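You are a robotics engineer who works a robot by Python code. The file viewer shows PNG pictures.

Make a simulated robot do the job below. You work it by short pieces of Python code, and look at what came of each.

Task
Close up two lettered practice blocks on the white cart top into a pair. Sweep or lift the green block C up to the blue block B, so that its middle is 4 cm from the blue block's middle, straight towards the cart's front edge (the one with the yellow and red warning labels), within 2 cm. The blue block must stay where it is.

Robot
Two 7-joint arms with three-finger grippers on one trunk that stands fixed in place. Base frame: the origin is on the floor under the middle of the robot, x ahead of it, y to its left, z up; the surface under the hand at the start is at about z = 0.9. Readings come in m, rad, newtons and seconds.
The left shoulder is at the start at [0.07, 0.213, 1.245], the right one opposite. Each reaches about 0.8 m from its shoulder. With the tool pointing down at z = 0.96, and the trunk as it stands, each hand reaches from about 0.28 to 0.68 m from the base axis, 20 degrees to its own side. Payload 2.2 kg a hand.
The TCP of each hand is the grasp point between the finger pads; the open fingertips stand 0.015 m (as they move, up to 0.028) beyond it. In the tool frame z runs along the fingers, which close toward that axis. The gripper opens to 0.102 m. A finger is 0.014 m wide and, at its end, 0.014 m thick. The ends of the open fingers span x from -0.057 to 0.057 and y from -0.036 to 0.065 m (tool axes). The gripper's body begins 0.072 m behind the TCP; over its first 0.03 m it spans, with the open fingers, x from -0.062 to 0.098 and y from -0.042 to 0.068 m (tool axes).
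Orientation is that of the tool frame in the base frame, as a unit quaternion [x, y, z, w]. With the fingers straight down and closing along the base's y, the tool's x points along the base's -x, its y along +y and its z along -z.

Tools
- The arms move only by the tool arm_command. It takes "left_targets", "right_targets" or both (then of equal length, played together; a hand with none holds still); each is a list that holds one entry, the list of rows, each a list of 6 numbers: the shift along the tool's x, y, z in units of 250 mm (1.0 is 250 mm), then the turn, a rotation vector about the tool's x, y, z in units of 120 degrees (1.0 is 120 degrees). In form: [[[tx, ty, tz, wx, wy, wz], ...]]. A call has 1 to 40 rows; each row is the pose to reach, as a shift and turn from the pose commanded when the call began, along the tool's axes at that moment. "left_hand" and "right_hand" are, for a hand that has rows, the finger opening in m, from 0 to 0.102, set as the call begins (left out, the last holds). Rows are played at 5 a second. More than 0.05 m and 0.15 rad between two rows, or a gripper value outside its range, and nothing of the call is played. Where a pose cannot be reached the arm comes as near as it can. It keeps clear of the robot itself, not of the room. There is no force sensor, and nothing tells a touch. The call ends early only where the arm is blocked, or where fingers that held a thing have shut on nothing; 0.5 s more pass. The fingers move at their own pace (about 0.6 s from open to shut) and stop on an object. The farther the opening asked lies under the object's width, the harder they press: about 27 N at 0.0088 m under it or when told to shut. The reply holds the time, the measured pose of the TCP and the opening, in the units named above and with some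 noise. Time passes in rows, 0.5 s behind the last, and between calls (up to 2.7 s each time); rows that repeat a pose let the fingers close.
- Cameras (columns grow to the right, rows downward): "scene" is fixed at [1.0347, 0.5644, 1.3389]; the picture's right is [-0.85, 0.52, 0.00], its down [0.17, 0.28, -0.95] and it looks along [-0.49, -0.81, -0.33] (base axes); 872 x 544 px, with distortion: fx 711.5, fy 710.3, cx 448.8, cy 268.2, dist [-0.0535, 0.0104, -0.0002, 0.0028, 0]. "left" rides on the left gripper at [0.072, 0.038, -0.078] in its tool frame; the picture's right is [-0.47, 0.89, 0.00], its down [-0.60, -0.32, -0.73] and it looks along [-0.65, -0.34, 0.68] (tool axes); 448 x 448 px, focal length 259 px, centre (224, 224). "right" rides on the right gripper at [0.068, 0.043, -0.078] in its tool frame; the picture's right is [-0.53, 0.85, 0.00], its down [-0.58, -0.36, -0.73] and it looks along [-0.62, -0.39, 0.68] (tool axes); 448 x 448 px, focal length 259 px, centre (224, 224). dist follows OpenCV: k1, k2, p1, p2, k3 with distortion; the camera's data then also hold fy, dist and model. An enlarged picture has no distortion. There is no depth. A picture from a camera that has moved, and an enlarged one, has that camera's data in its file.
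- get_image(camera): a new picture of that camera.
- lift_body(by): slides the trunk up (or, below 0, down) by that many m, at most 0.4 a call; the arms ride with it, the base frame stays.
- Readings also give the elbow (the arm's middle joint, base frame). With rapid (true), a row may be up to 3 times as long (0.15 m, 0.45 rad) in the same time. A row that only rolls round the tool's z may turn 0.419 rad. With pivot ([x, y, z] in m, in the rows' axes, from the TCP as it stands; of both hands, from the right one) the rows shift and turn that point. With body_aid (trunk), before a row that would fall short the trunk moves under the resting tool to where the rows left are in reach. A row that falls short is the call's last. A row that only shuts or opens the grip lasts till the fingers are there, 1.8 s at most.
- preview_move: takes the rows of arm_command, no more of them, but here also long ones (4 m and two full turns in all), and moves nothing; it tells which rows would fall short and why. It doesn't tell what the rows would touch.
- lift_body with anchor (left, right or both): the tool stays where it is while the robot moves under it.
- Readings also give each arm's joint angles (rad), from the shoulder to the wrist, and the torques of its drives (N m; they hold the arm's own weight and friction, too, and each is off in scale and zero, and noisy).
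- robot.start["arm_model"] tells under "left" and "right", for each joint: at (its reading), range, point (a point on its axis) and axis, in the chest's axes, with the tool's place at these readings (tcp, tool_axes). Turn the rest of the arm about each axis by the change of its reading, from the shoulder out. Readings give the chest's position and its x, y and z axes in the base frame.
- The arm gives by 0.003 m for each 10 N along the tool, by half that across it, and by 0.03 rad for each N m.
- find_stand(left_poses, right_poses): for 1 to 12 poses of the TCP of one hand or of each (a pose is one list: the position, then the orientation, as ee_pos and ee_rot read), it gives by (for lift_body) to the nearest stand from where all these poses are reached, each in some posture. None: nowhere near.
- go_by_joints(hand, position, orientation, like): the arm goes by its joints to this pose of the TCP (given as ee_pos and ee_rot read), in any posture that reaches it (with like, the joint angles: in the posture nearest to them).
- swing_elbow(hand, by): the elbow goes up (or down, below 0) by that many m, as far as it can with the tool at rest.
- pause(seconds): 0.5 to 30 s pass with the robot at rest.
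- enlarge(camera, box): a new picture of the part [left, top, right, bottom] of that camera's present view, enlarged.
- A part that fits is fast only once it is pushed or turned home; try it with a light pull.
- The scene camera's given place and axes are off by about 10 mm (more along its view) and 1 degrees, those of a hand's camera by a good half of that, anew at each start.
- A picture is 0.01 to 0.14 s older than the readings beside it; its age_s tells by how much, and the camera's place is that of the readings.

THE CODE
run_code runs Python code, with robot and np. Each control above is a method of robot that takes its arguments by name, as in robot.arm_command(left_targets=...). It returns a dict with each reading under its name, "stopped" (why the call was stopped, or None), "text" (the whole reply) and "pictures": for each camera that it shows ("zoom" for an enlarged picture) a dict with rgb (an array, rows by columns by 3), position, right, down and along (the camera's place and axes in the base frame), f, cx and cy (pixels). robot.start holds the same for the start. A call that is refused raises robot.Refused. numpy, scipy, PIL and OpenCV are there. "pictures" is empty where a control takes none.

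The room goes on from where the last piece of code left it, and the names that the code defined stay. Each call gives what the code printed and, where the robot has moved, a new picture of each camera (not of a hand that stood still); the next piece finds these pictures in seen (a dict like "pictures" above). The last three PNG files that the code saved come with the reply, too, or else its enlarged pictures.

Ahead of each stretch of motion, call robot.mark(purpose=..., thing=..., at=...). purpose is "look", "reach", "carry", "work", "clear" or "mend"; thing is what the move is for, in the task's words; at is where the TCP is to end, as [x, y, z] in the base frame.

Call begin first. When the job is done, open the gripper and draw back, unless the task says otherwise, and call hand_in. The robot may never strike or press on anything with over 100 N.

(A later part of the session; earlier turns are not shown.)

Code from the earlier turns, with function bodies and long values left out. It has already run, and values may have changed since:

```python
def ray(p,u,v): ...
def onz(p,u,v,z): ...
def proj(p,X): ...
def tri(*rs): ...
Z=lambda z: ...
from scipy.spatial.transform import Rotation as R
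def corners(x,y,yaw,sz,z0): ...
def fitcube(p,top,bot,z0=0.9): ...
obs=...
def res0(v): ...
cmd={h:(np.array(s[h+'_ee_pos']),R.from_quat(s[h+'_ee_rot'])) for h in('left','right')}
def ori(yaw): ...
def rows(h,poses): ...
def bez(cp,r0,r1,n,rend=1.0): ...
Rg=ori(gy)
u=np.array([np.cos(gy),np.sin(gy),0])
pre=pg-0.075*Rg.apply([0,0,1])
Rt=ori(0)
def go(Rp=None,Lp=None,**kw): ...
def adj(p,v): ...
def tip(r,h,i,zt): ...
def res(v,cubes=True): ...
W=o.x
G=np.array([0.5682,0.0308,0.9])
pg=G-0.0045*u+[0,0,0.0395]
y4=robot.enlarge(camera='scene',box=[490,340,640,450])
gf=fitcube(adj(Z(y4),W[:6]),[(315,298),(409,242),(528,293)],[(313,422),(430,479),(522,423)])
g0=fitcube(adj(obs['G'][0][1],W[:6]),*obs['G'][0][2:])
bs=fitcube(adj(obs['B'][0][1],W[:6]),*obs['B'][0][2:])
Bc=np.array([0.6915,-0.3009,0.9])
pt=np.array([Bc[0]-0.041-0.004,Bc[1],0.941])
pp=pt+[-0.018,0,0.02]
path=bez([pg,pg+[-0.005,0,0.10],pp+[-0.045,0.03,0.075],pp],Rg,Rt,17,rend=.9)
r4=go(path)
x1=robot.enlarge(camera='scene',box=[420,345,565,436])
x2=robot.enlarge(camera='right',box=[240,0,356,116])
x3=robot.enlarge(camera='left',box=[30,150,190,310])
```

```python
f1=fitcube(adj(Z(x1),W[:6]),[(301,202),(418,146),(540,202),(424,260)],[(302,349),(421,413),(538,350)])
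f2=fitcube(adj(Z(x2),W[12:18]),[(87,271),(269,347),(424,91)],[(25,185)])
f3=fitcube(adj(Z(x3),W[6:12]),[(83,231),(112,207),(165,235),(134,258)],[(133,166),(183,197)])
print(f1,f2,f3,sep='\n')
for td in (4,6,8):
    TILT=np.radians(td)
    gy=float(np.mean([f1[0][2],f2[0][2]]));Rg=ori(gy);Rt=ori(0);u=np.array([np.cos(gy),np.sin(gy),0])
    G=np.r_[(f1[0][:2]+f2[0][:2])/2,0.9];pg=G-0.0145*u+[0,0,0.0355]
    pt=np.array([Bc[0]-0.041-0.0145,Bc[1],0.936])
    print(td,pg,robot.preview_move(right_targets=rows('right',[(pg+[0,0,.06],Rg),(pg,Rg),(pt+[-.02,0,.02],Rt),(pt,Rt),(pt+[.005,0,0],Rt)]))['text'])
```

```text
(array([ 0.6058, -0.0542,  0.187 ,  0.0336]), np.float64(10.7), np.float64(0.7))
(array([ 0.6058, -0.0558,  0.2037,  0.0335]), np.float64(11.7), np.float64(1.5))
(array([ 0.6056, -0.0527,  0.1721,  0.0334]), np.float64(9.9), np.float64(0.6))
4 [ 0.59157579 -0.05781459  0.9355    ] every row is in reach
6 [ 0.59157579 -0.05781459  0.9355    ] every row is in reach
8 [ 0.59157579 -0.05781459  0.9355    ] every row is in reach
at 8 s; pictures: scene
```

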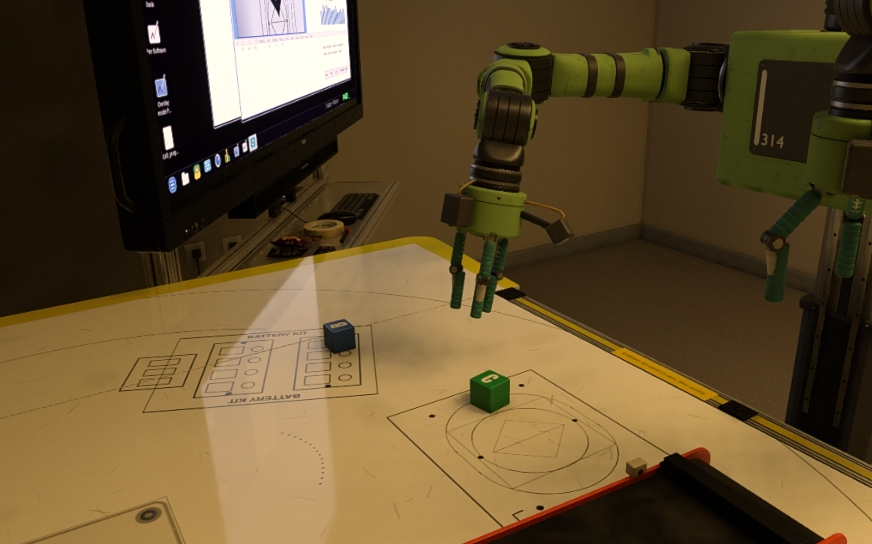

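```python
TILT=np.radians(5);Rg=ori(gy);Rt=ori(0)
pg=G-0.0135*u+[0,0,0.035]
p0,q0=cmd['right']
path=bez([p0,np.r_[pg[:2],p0[2]+.005],pg+[0,0,.06],pg],q0,Rg,10,rend=.8)
print([(p-pg).round(3).tolist() for p,_ in path])
assert all(np.linalg.norm((p-pg)[:2])<.006 for p,_ in path if p[2]<0.97)
robot.mark(purpose='mend',thing='green block C',at=pg.tolist())
r5=go(path,right_hand=0.08)
assert r5['stopped'] is None
r6=go([(pg,Rg)],right_hand=0.031)
x4=robot.enlarge(camera='scene',box=[420,335,565,426])
x5=robot.enlarge(camera='right',box=[150,130,320,300])
```

```text
[[-0.013, -0.063, 0.082], [-0.011, -0.054, 0.082], [-0.008, -0.04, 0.082], [-0.005, -0.022, 0.077], [-0.002, -0.008, 0.064], [-0.0, -0.002, 0.045], [-0.0, -0.0, 0.027], [-0.0, -0.0, 0.013], [-0.0, -0.0, 0.003], [0.0, 0.0, 0.0]]
time: 11.0
left_ee_pos: [0.5005, 0.2848, 1.1402]
left_ee_rot: [-0.001, 1.0, 0.001, 0.0]
left_opening: 0.1
left_joint angles: [1.737, 0.911, -1.456, 1.578, -1.464, 1.815, -2.456]
left_joint torques: [10.7, 0.52, 4.02, -0.67, 0.25, 0.11, -0.06]
left_elbow: [0.2726, 0.4329, 1.284]
right_ee_pos: [0.5917, -0.0573, 0.9355]
right_ee_rot: [0.164, 0.985, 0.018, 0.043]
right_opening: 0.0776
right_joint angles: [1.454, 0.195, -1.728, 1.018, -1.627, 1.285, -1.967]
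right_joint torques: [16.86, -0.97, 4.78, -0.79, -0.07, -0.24, -0.02]
right_elbow: [0.3707, -0.2427, 1.2078]
right joints allow a turn about the tool's z of: [4.887, -1.047]
trunk travel left (down, up): [-0.784, 0.156]
chest position: [0.0006, 0.0001, 1.2458]
chest axes: [[1.0, 0.0, 0.0], [0.0, 1.0, 0.0], [0.0, 0.0, 1.0]]
stopped None aim [ 0.5926 -0.0576  0.935 ] [0.163 0.986 0.015 0.041]
time: 11.7
left_ee_pos: [0.5004, 0.2847, 1.1403]
left_ee_rot: [-0.001, 1.0, 0.001, 0.0]
left_opening: 0.1
left_joint angles: [1.737, 0.911, -1.456, 1.578, -1.464, 1.815, -2.456]
left_joint torques: [10.86, 0.59, 4.05, -0.74, 0.28, 0.11, -0.06]
left_elbow: [0.2726, 0.4329, 1.284]
right_ee_pos: [0.5918, -0.0575, 0.9355]
right_ee_rot: [0.165, 0.985, 0.015, 0.041]
right_opening: 0.0385
right_joint angles: [1.454, 0.19, -1.728, 1.007, -1.625, 1.29, -1.97]
right_joint torques: [17.15, -0.37, 4.38, -0.46, 0.09, -0.03, -0.03]
right_elbow: [0.3699, -0.2421, 1.2056]
right joints allow a turn about the tool's z of: [4.887, -1.047]
trunk travel left (down, up): [-0.784, 0.156]
chest position: [0.0006, 0.0, 1.2458]
chest axes: [[1.0, 0.0, 0.0], [0.0, 1.0, 0.0001], [0.0, -0.0001, 1.0]]
stopped None aim [ 0.5926 -0.0576  0.935 ] [0.163 0.986 0.015 0.041]
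at 12 s; pictures: scene, right, 043_zoom.png, 044_zoom.png
```

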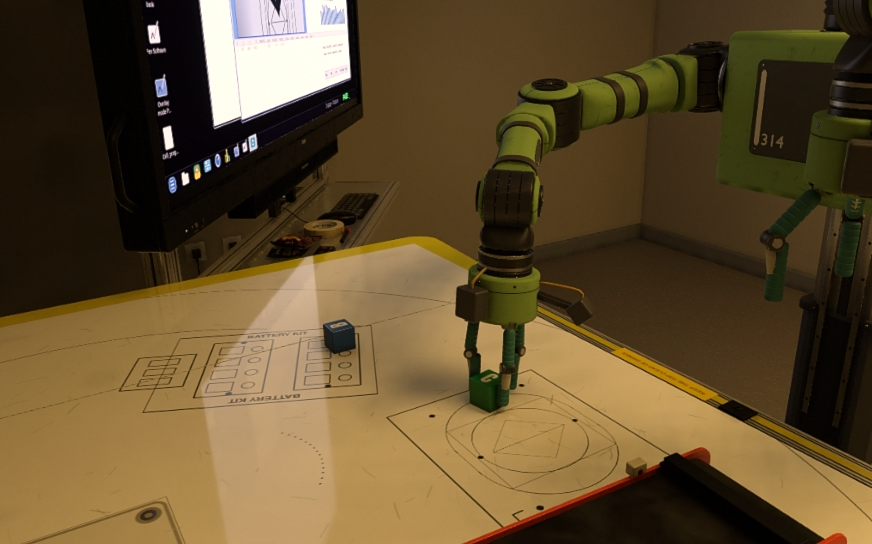

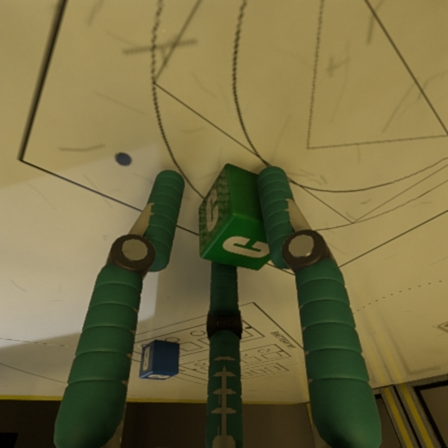

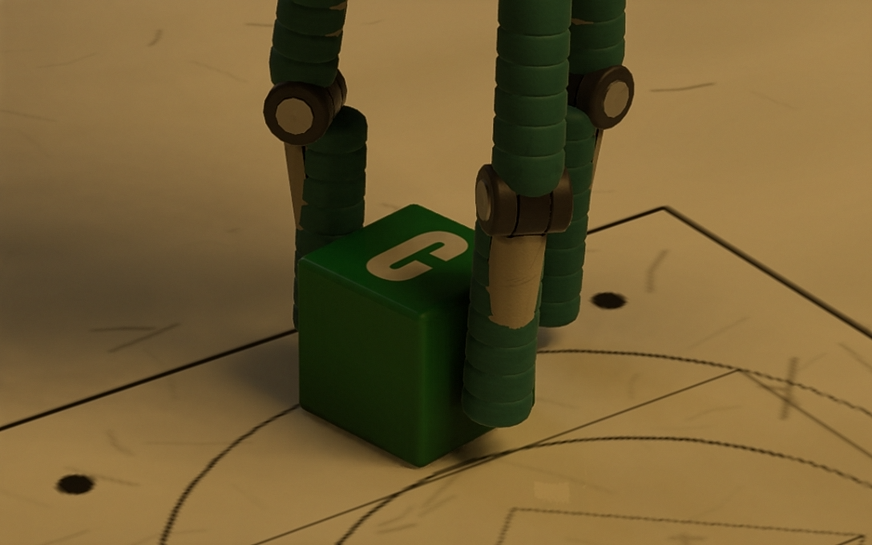

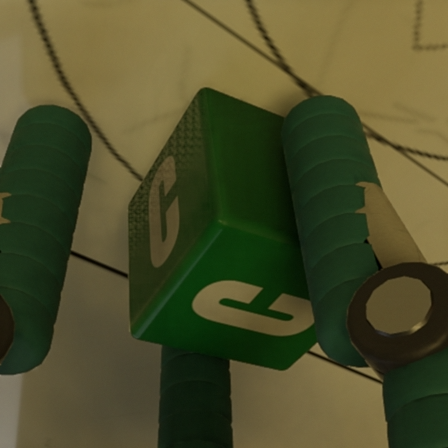

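```python
pt=np.array([Bc[0]-0.041-0.014,Bc[1],0.9355]);pp=pt+[-0.014,0.002,0.010]
path=bez([pg,pg+[0,-0.005,0.03],pp+[-0.03,0.04,0.008],pp],Rg,Rt,17,rend=.9)
robot.mark(purpose='carry',thing='green block C',at=pp.tolist())
r7=go(path)
x6=robot.enlarge(camera='scene',box=[290,275,435,366])
x7=robot.enlarge(camera='right',box=[150,130,320,300])
```

```text
time: 15.8
left_ee_pos: [0.5004, 0.2848, 1.1402]
left_ee_rot: [-0.001, 1.0, 0.001, 0.0]
left_opening: 0.1
left_joint angles: [1.737, 0.911, -1.456, 1.58, -1.464, 1.815, -2.456]
left_joint torques: [10.88, 0.54, 4.11, -0.65, 0.28, 0.08, -0.07]
left_elbow: [0.2726, 0.4329, 1.284]
right_ee_pos: [0.6225, -0.2997, 0.9461]
right_ee_rot: [0.26, 0.964, 0.011, 0.044]
right_opening: 0.0385
right_joint angles: [1.457, 0.588, -1.681, 0.901, -1.567, 1.292, -2.292]
right_joint torques: [17.31, 0.93, 4.01, -0.31, 0.03, -0.29, -0.03]
right_elbow: [0.3328, -0.3561, 1.21]
right joints allow a turn about the tool's z of: [5.236, -0.698]
trunk travel left (down, up): [-0.784, 0.156]
chest position: [0.0006, 0.0001, 1.2458]
chest axes: [[1.0, 0.0, 0.0], [0.0, 1.0, 0.0], [0.0, 0.0, 1.0]]
stopped None aim [ 0.6225 -0.2989  0.9455] [0.259 0.965 0.011 0.042]
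at 16 s; pictures: scene, right, 047_zoom.png, 048_zoom.png
```

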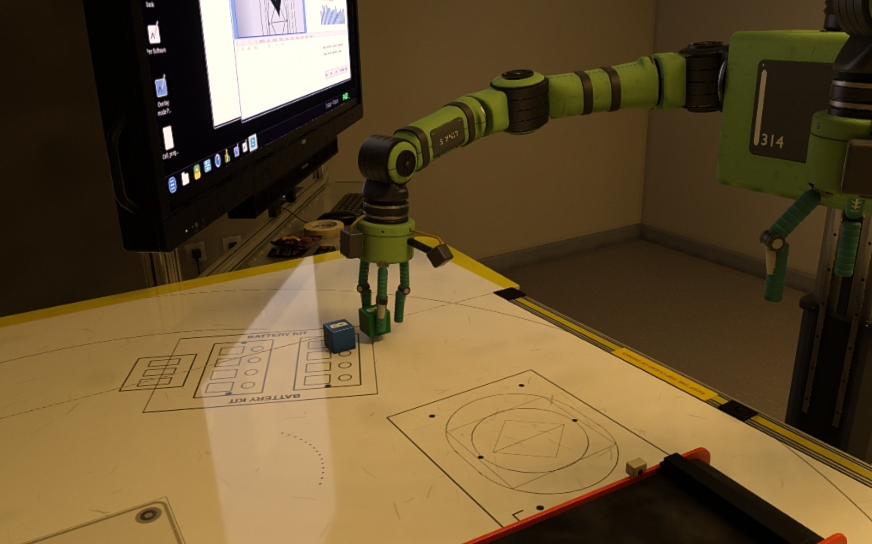

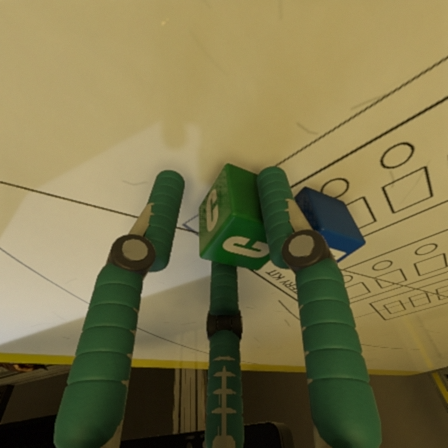

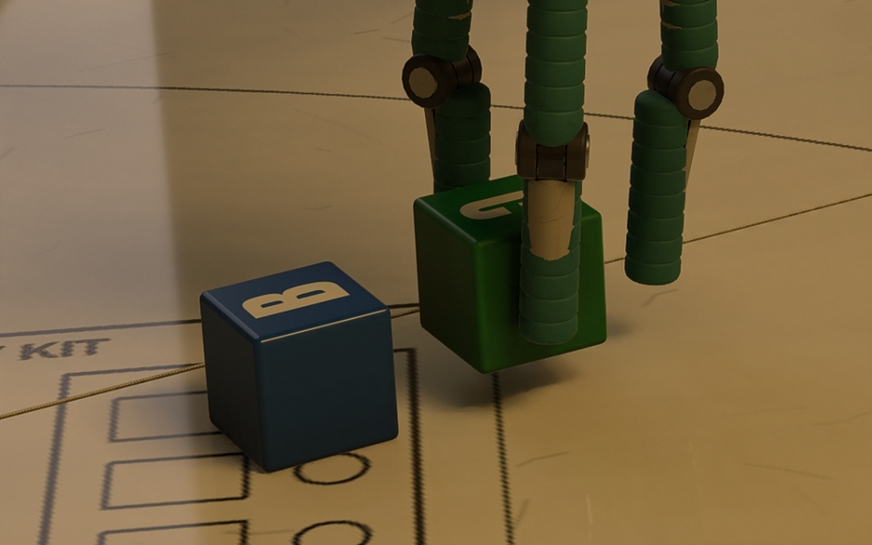

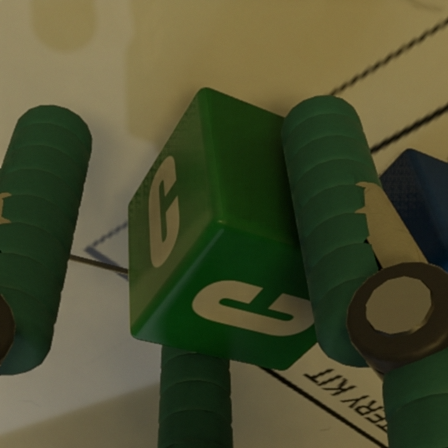

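```python
sc=adj(Z(x6),W[:6]);zl_=0.9+r7['right_ee_pos'][2]-r6['right_ee_pos'][2]
fb=fitcube(sc,[(199,292),(331,260),(391,307),(258,340)],[(210,422),(268,474),(399,437)])
fg=fitcube(sc,[(413,198),(476,243),(602,212)],[(421,324),(483,375),(607,341)],z0=zl_)
print(fb,fg,fb[0][:2]-fg[0][:2])
hc=adj(Z(x7),W[12:18])
fg2=fitcube(hc,[(219,222),(130,338),(285,372)],[(204,86),(128,207)],z0=zl_)
hh=adj(seen['right'],W[12:18])
print(fg2,onz(hc,410,148,.9),onz(hh,345,203,.9),onz(hh,365.5,245,.9337))
```

```text
(array([ 0.6901, -0.3025,  0.0051,  0.0339]), np.float64(0.3), np.float64(0.5)) (array([ 0.6336, -0.3027,  0.0014,  0.0339]), np.float64(0.1), np.float64(0.9)) [0.0565 0.0002]
(array([ 0.6358, -0.2997, -0.0014,  0.0332]), np.float64(-0.1), np.float64(1.4)) [ 0.67428794 -0.28484118  0.9       ] [ 0.70832403 -0.28547097  0.9       ] [ 0.70627287 -0.28586428  0.9337    ]
at 16 s; pictures: none, as the robot has not moved
```

```python
pt=pp+[0.0155,-0.001,-0.0112]
robot.mark(purpose='carry',thing='green block C',at=pt.tolist())
r8=go(bez([pp,pt+[0,0,0.008],pt],Rt,Rt,5))
x8=robot.enlarge(camera='scene',box=[290,275,435,366])
```

```text
time: 17.2
left_ee_pos: [0.5004, 0.2848, 1.1403]
left_ee_rot: [-0.001, 1.0, 0.001, 0.0]
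left_opening: 0.1
left_joint angles: [1.737, 0.911, -1.456, 1.58, -1.464, 1.815, -2.456]
left_joint torques: [10.97, 0.6, 3.98, -0.78, 0.25, 0.08, -0.04]
left_elbow: [0.2726, 0.4329, 1.284]
right_ee_pos: [0.6376, -0.301, 0.9354]
right_ee_rot: [0.261, 0.964, 0.012, 0.043]
right_opening: 0.0385
right_joint angles: [1.426, 0.494, -1.669, 0.712, -1.55, 1.279, -2.389]
right_joint torques: [17.43, 0.02, 3.43, -0.88, 0.03, -0.22, -0.09]
right_elbow: [0.346, -0.3329, 1.2036]
right joints allow a turn about the tool's z of: [5.411, -0.524]
trunk travel left (down, up): [-0.784, 0.156]
chest position: [0.0006, 0.0, 1.2458]
chest axes: [[1.0, 0.0, 0.0], [0.0, 1.0, 0.0001], [0.0, -0.0001, 1.0]]
stopped None aim [ 0.638  -0.2999  0.9343] [0.259 0.965 0.011 0.042]
at 17 s; pictures: scene, right, 051_zoom.png
```

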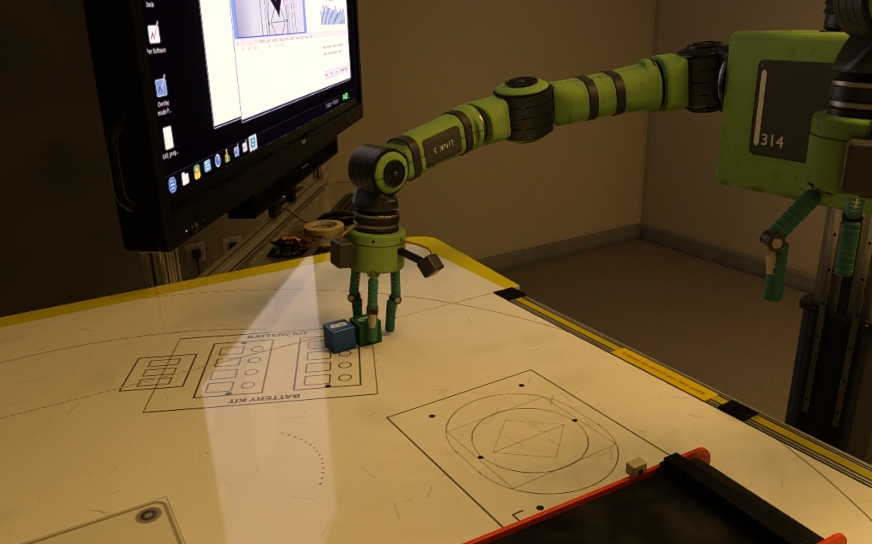

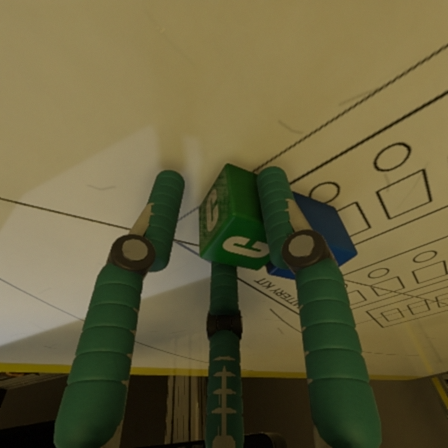

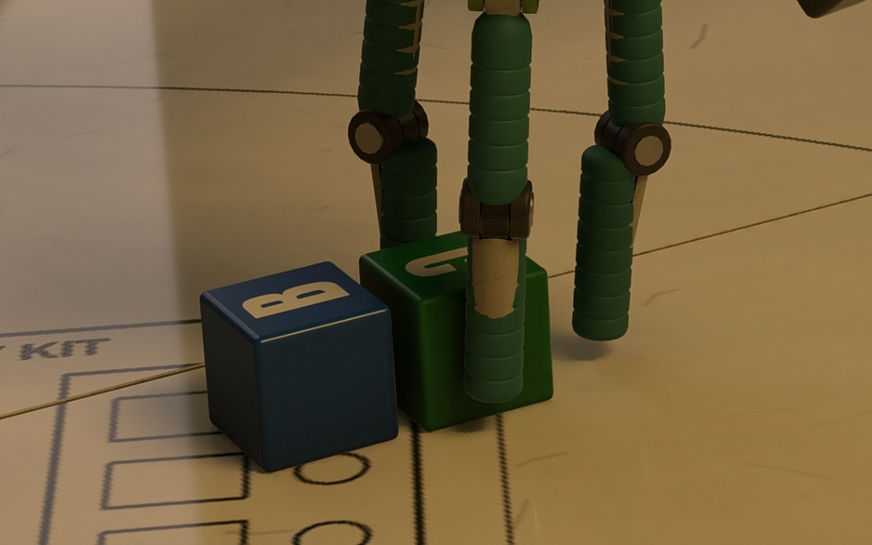

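```python
pe=pt+[-0.06,0,0.14]
robot.mark(purpose='clear',thing='green block C',at=pe.tolist())
r9=go([(pt,Rt)],right_hand=0.08)
assert r9['right_opening']>0.06
r10=go(bez([pt,pt+[-0.005,0,0.09],pe],Rt,Rt,9))
e1=robot.enlarge(camera='scene',box=[290,275,435,366])
e2=robot.enlarge(camera='right',box=[225,85,345,205])
```

```text
time: 18.0
left_ee_pos: [0.5004, 0.2848, 1.1402]
left_ee_rot: [-0.001, 1.0, 0.001, 0.0]
left_opening: 0.1
left_joint angles: [1.737, 0.911, -1.456, 1.578, -1.464, 1.815, -2.456]
left_joint torques: [10.96, 0.64, 4.04, -0.75, 0.27, 0.09, -0.07]
left_elbow: [0.2726, 0.4329, 1.284]
right_ee_pos: [0.6377, -0.3009, 0.9353]
right_ee_rot: [0.261, 0.964, 0.011, 0.043]
right_opening: 0.0775
right_joint angles: [1.426, 0.494, -1.667, 0.71, -1.55, 1.279, -2.391]
right_joint torques: [17.43, 0.62, 3.38, -0.44, 0.03, -0.13, -0.03]
right_elbow: [0.346, -0.3329, 1.2036]
right joints allow a turn about the tool's z of: [5.411, -0.524]
trunk travel left (down, up): [-0.784, 0.156]
chest position: [0.0006, 0.0001, 1.2458]
chest axes: [[1.0, 0.0, 0.0], [0.0, 1.0, 0.0], [0.0, 0.0, 1.0]]
stopped None aim [ 0.638  -0.2999  0.9343] [0.259 0.965 0.011 0.042]
time: 20.2
left_ee_pos: [0.5003, 0.2845, 1.1404]
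left_ee_rot: [-0.001, 1.0, 0.001, 0.0]
left_opening: 0.1
left_joint angles: [1.737, 0.909, -1.456, 1.578, -1.464, 1.815, -2.456]
left_joint torques: [10.74, 1.1, 4.04, -0.47, 0.2, 0.11, -0.03]
left_elbow: [0.2726, 0.4329, 1.284]
right_ee_pos: [0.5787, -0.3008, 1.0761]
right_ee_rot: [0.259, 0.965, 0.011, 0.045]
right_opening: 0.0775
right_joint angles: [1.721, 0.791, -1.677, 1.292, -1.515, 1.52, -2.117]
right_joint torques: [15.45, -0.31, 5.85, -0.6, 0.06, -0.08, 0.0]
right_elbow: [0.2991, -0.4068, 1.2796]
right joints allow a turn about the tool's z of: [5.061, -0.873]
trunk travel left (down, up): [-0.784, 0.156]
chest position: [0.0004, -0.0001, 1.2457]
chest axes: [[1.0, 0.0, 0.0002], [0.0, 1.0, 0.0002], [-0.0002, -0.0002, 1.0]]
stopped None aim [ 0.578  -0.2999  1.0743] [0.259 0.965 0.011 0.042]
at 20 s; pictures: scene, right, 055_zoom.png, 056_zoom.png
```

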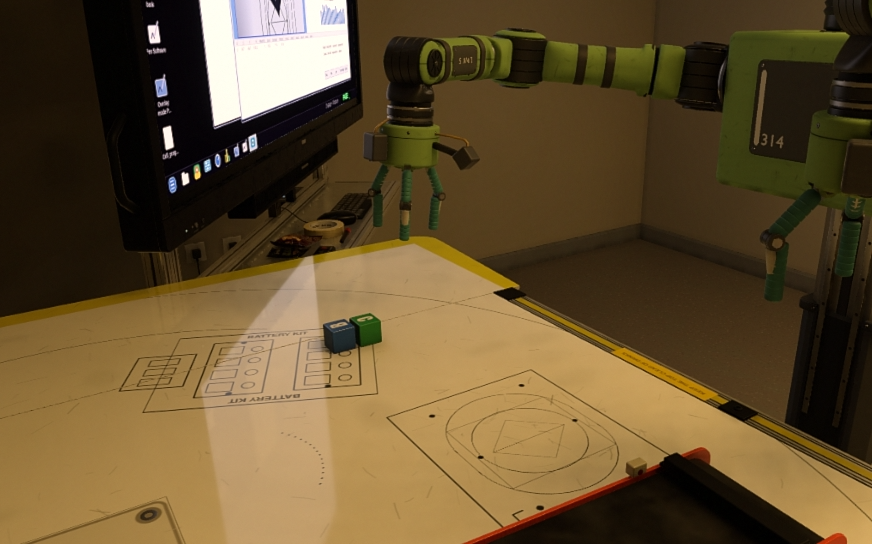

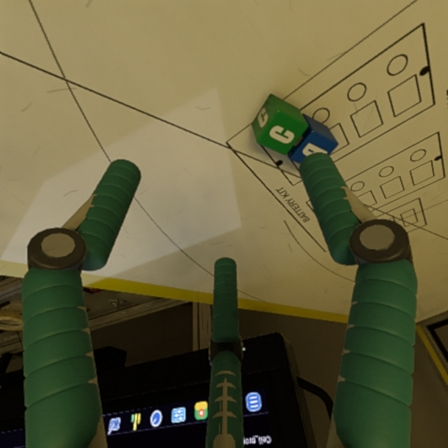

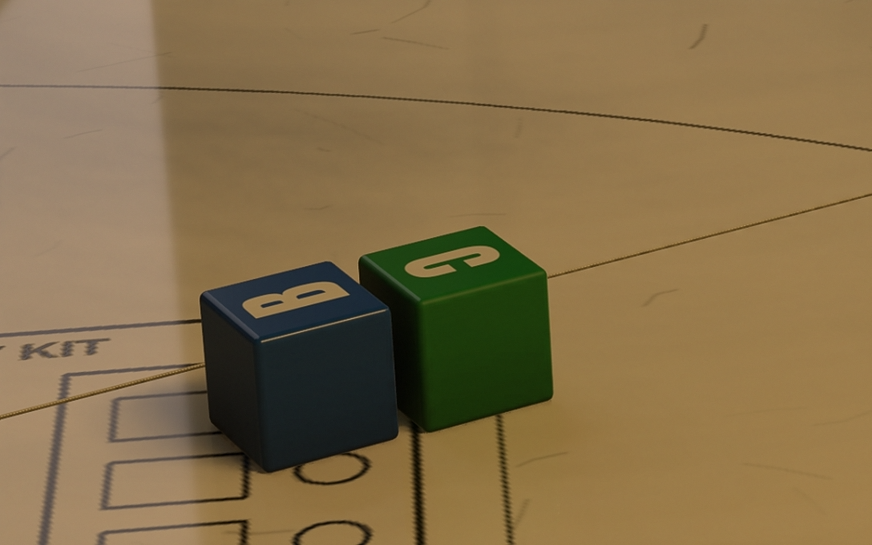

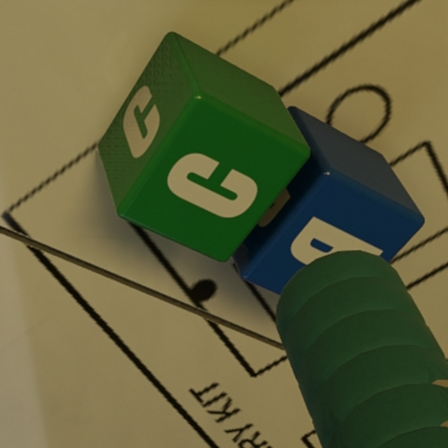

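```python
sc=adj(Z(e1),W[:6])
fb=fitcube(sc,[(199,292),(331,260),(391,307),(258,340)],[(210,422),(268,474),(399,437)])
fg=fitcube(sc,[(358,256),(484,224),(548,270),(421,302)],[(428,433),(554,398)])
print('scene',fb,fg,fg[0][:2]-fb[0][:2],'blue moved',fb[0][:2]-bs[0][:2])
hc=adj(Z(e2),W[12:18])
hg=fitcube(hc,[(197,94),(312,151),(226,264),(117,215)],[(171,29),(96,147)])
hb=fitcube(hc,[(325,170),(427,221),(241,278)],[(293,105),(382,153)])
print('hand',hg,hb,hg[0][:2]-hb[0][:2])
robot.enlarge(camera='scene',box=[740,400,872,500]);robot.enlarge(camera='left',box=[0,0,100,100])
```

```text
scene (array([ 0.6901, -0.3025,  0.0051,  0.0339]), np.float64(0.3), np.float64(0.5)) (array([ 0.6496, -0.3011,  0.0094,  0.0338]), np.float64(0.5), np.float64(0.5)) [-0.0405  0.0014] blue moved [-0.0002 -0.0002]
hand (array([ 0.6501, -0.3019,  0.0031,  0.0335]), np.float64(0.2), np.float64(1.1)) (array([ 0.6904, -0.3037,  0.007 ,  0.0334]), np.float64(0.4), np.float64(1.7)) [-0.0403  0.0018]
at 20 s; pictures: 058_zoom.png, 059_zoom.png
```

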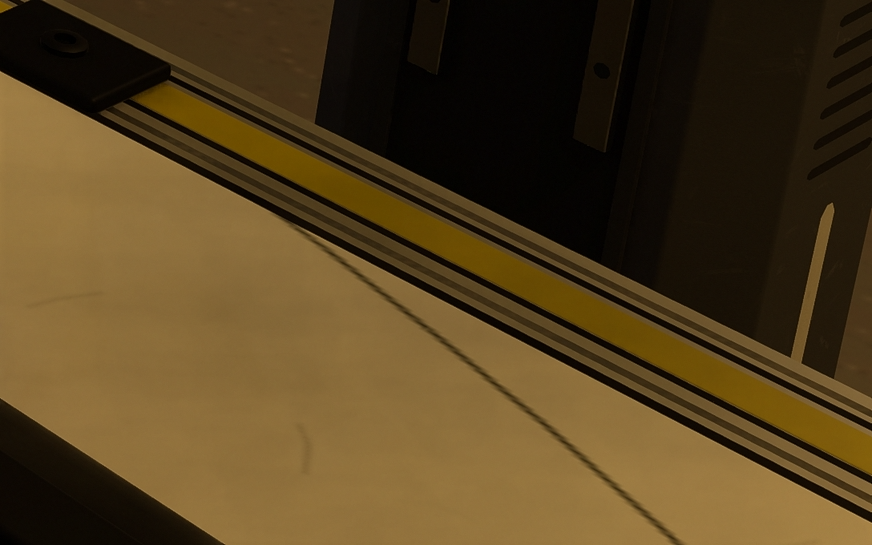

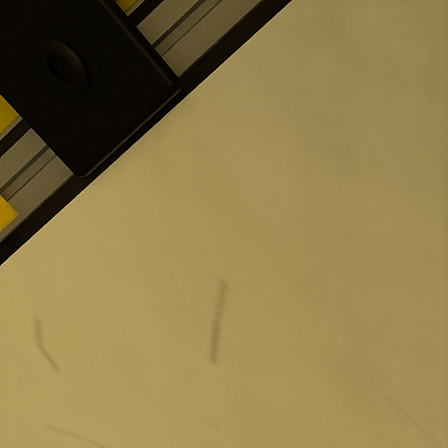

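Request:
hand_in()

```text
Handed in.
```

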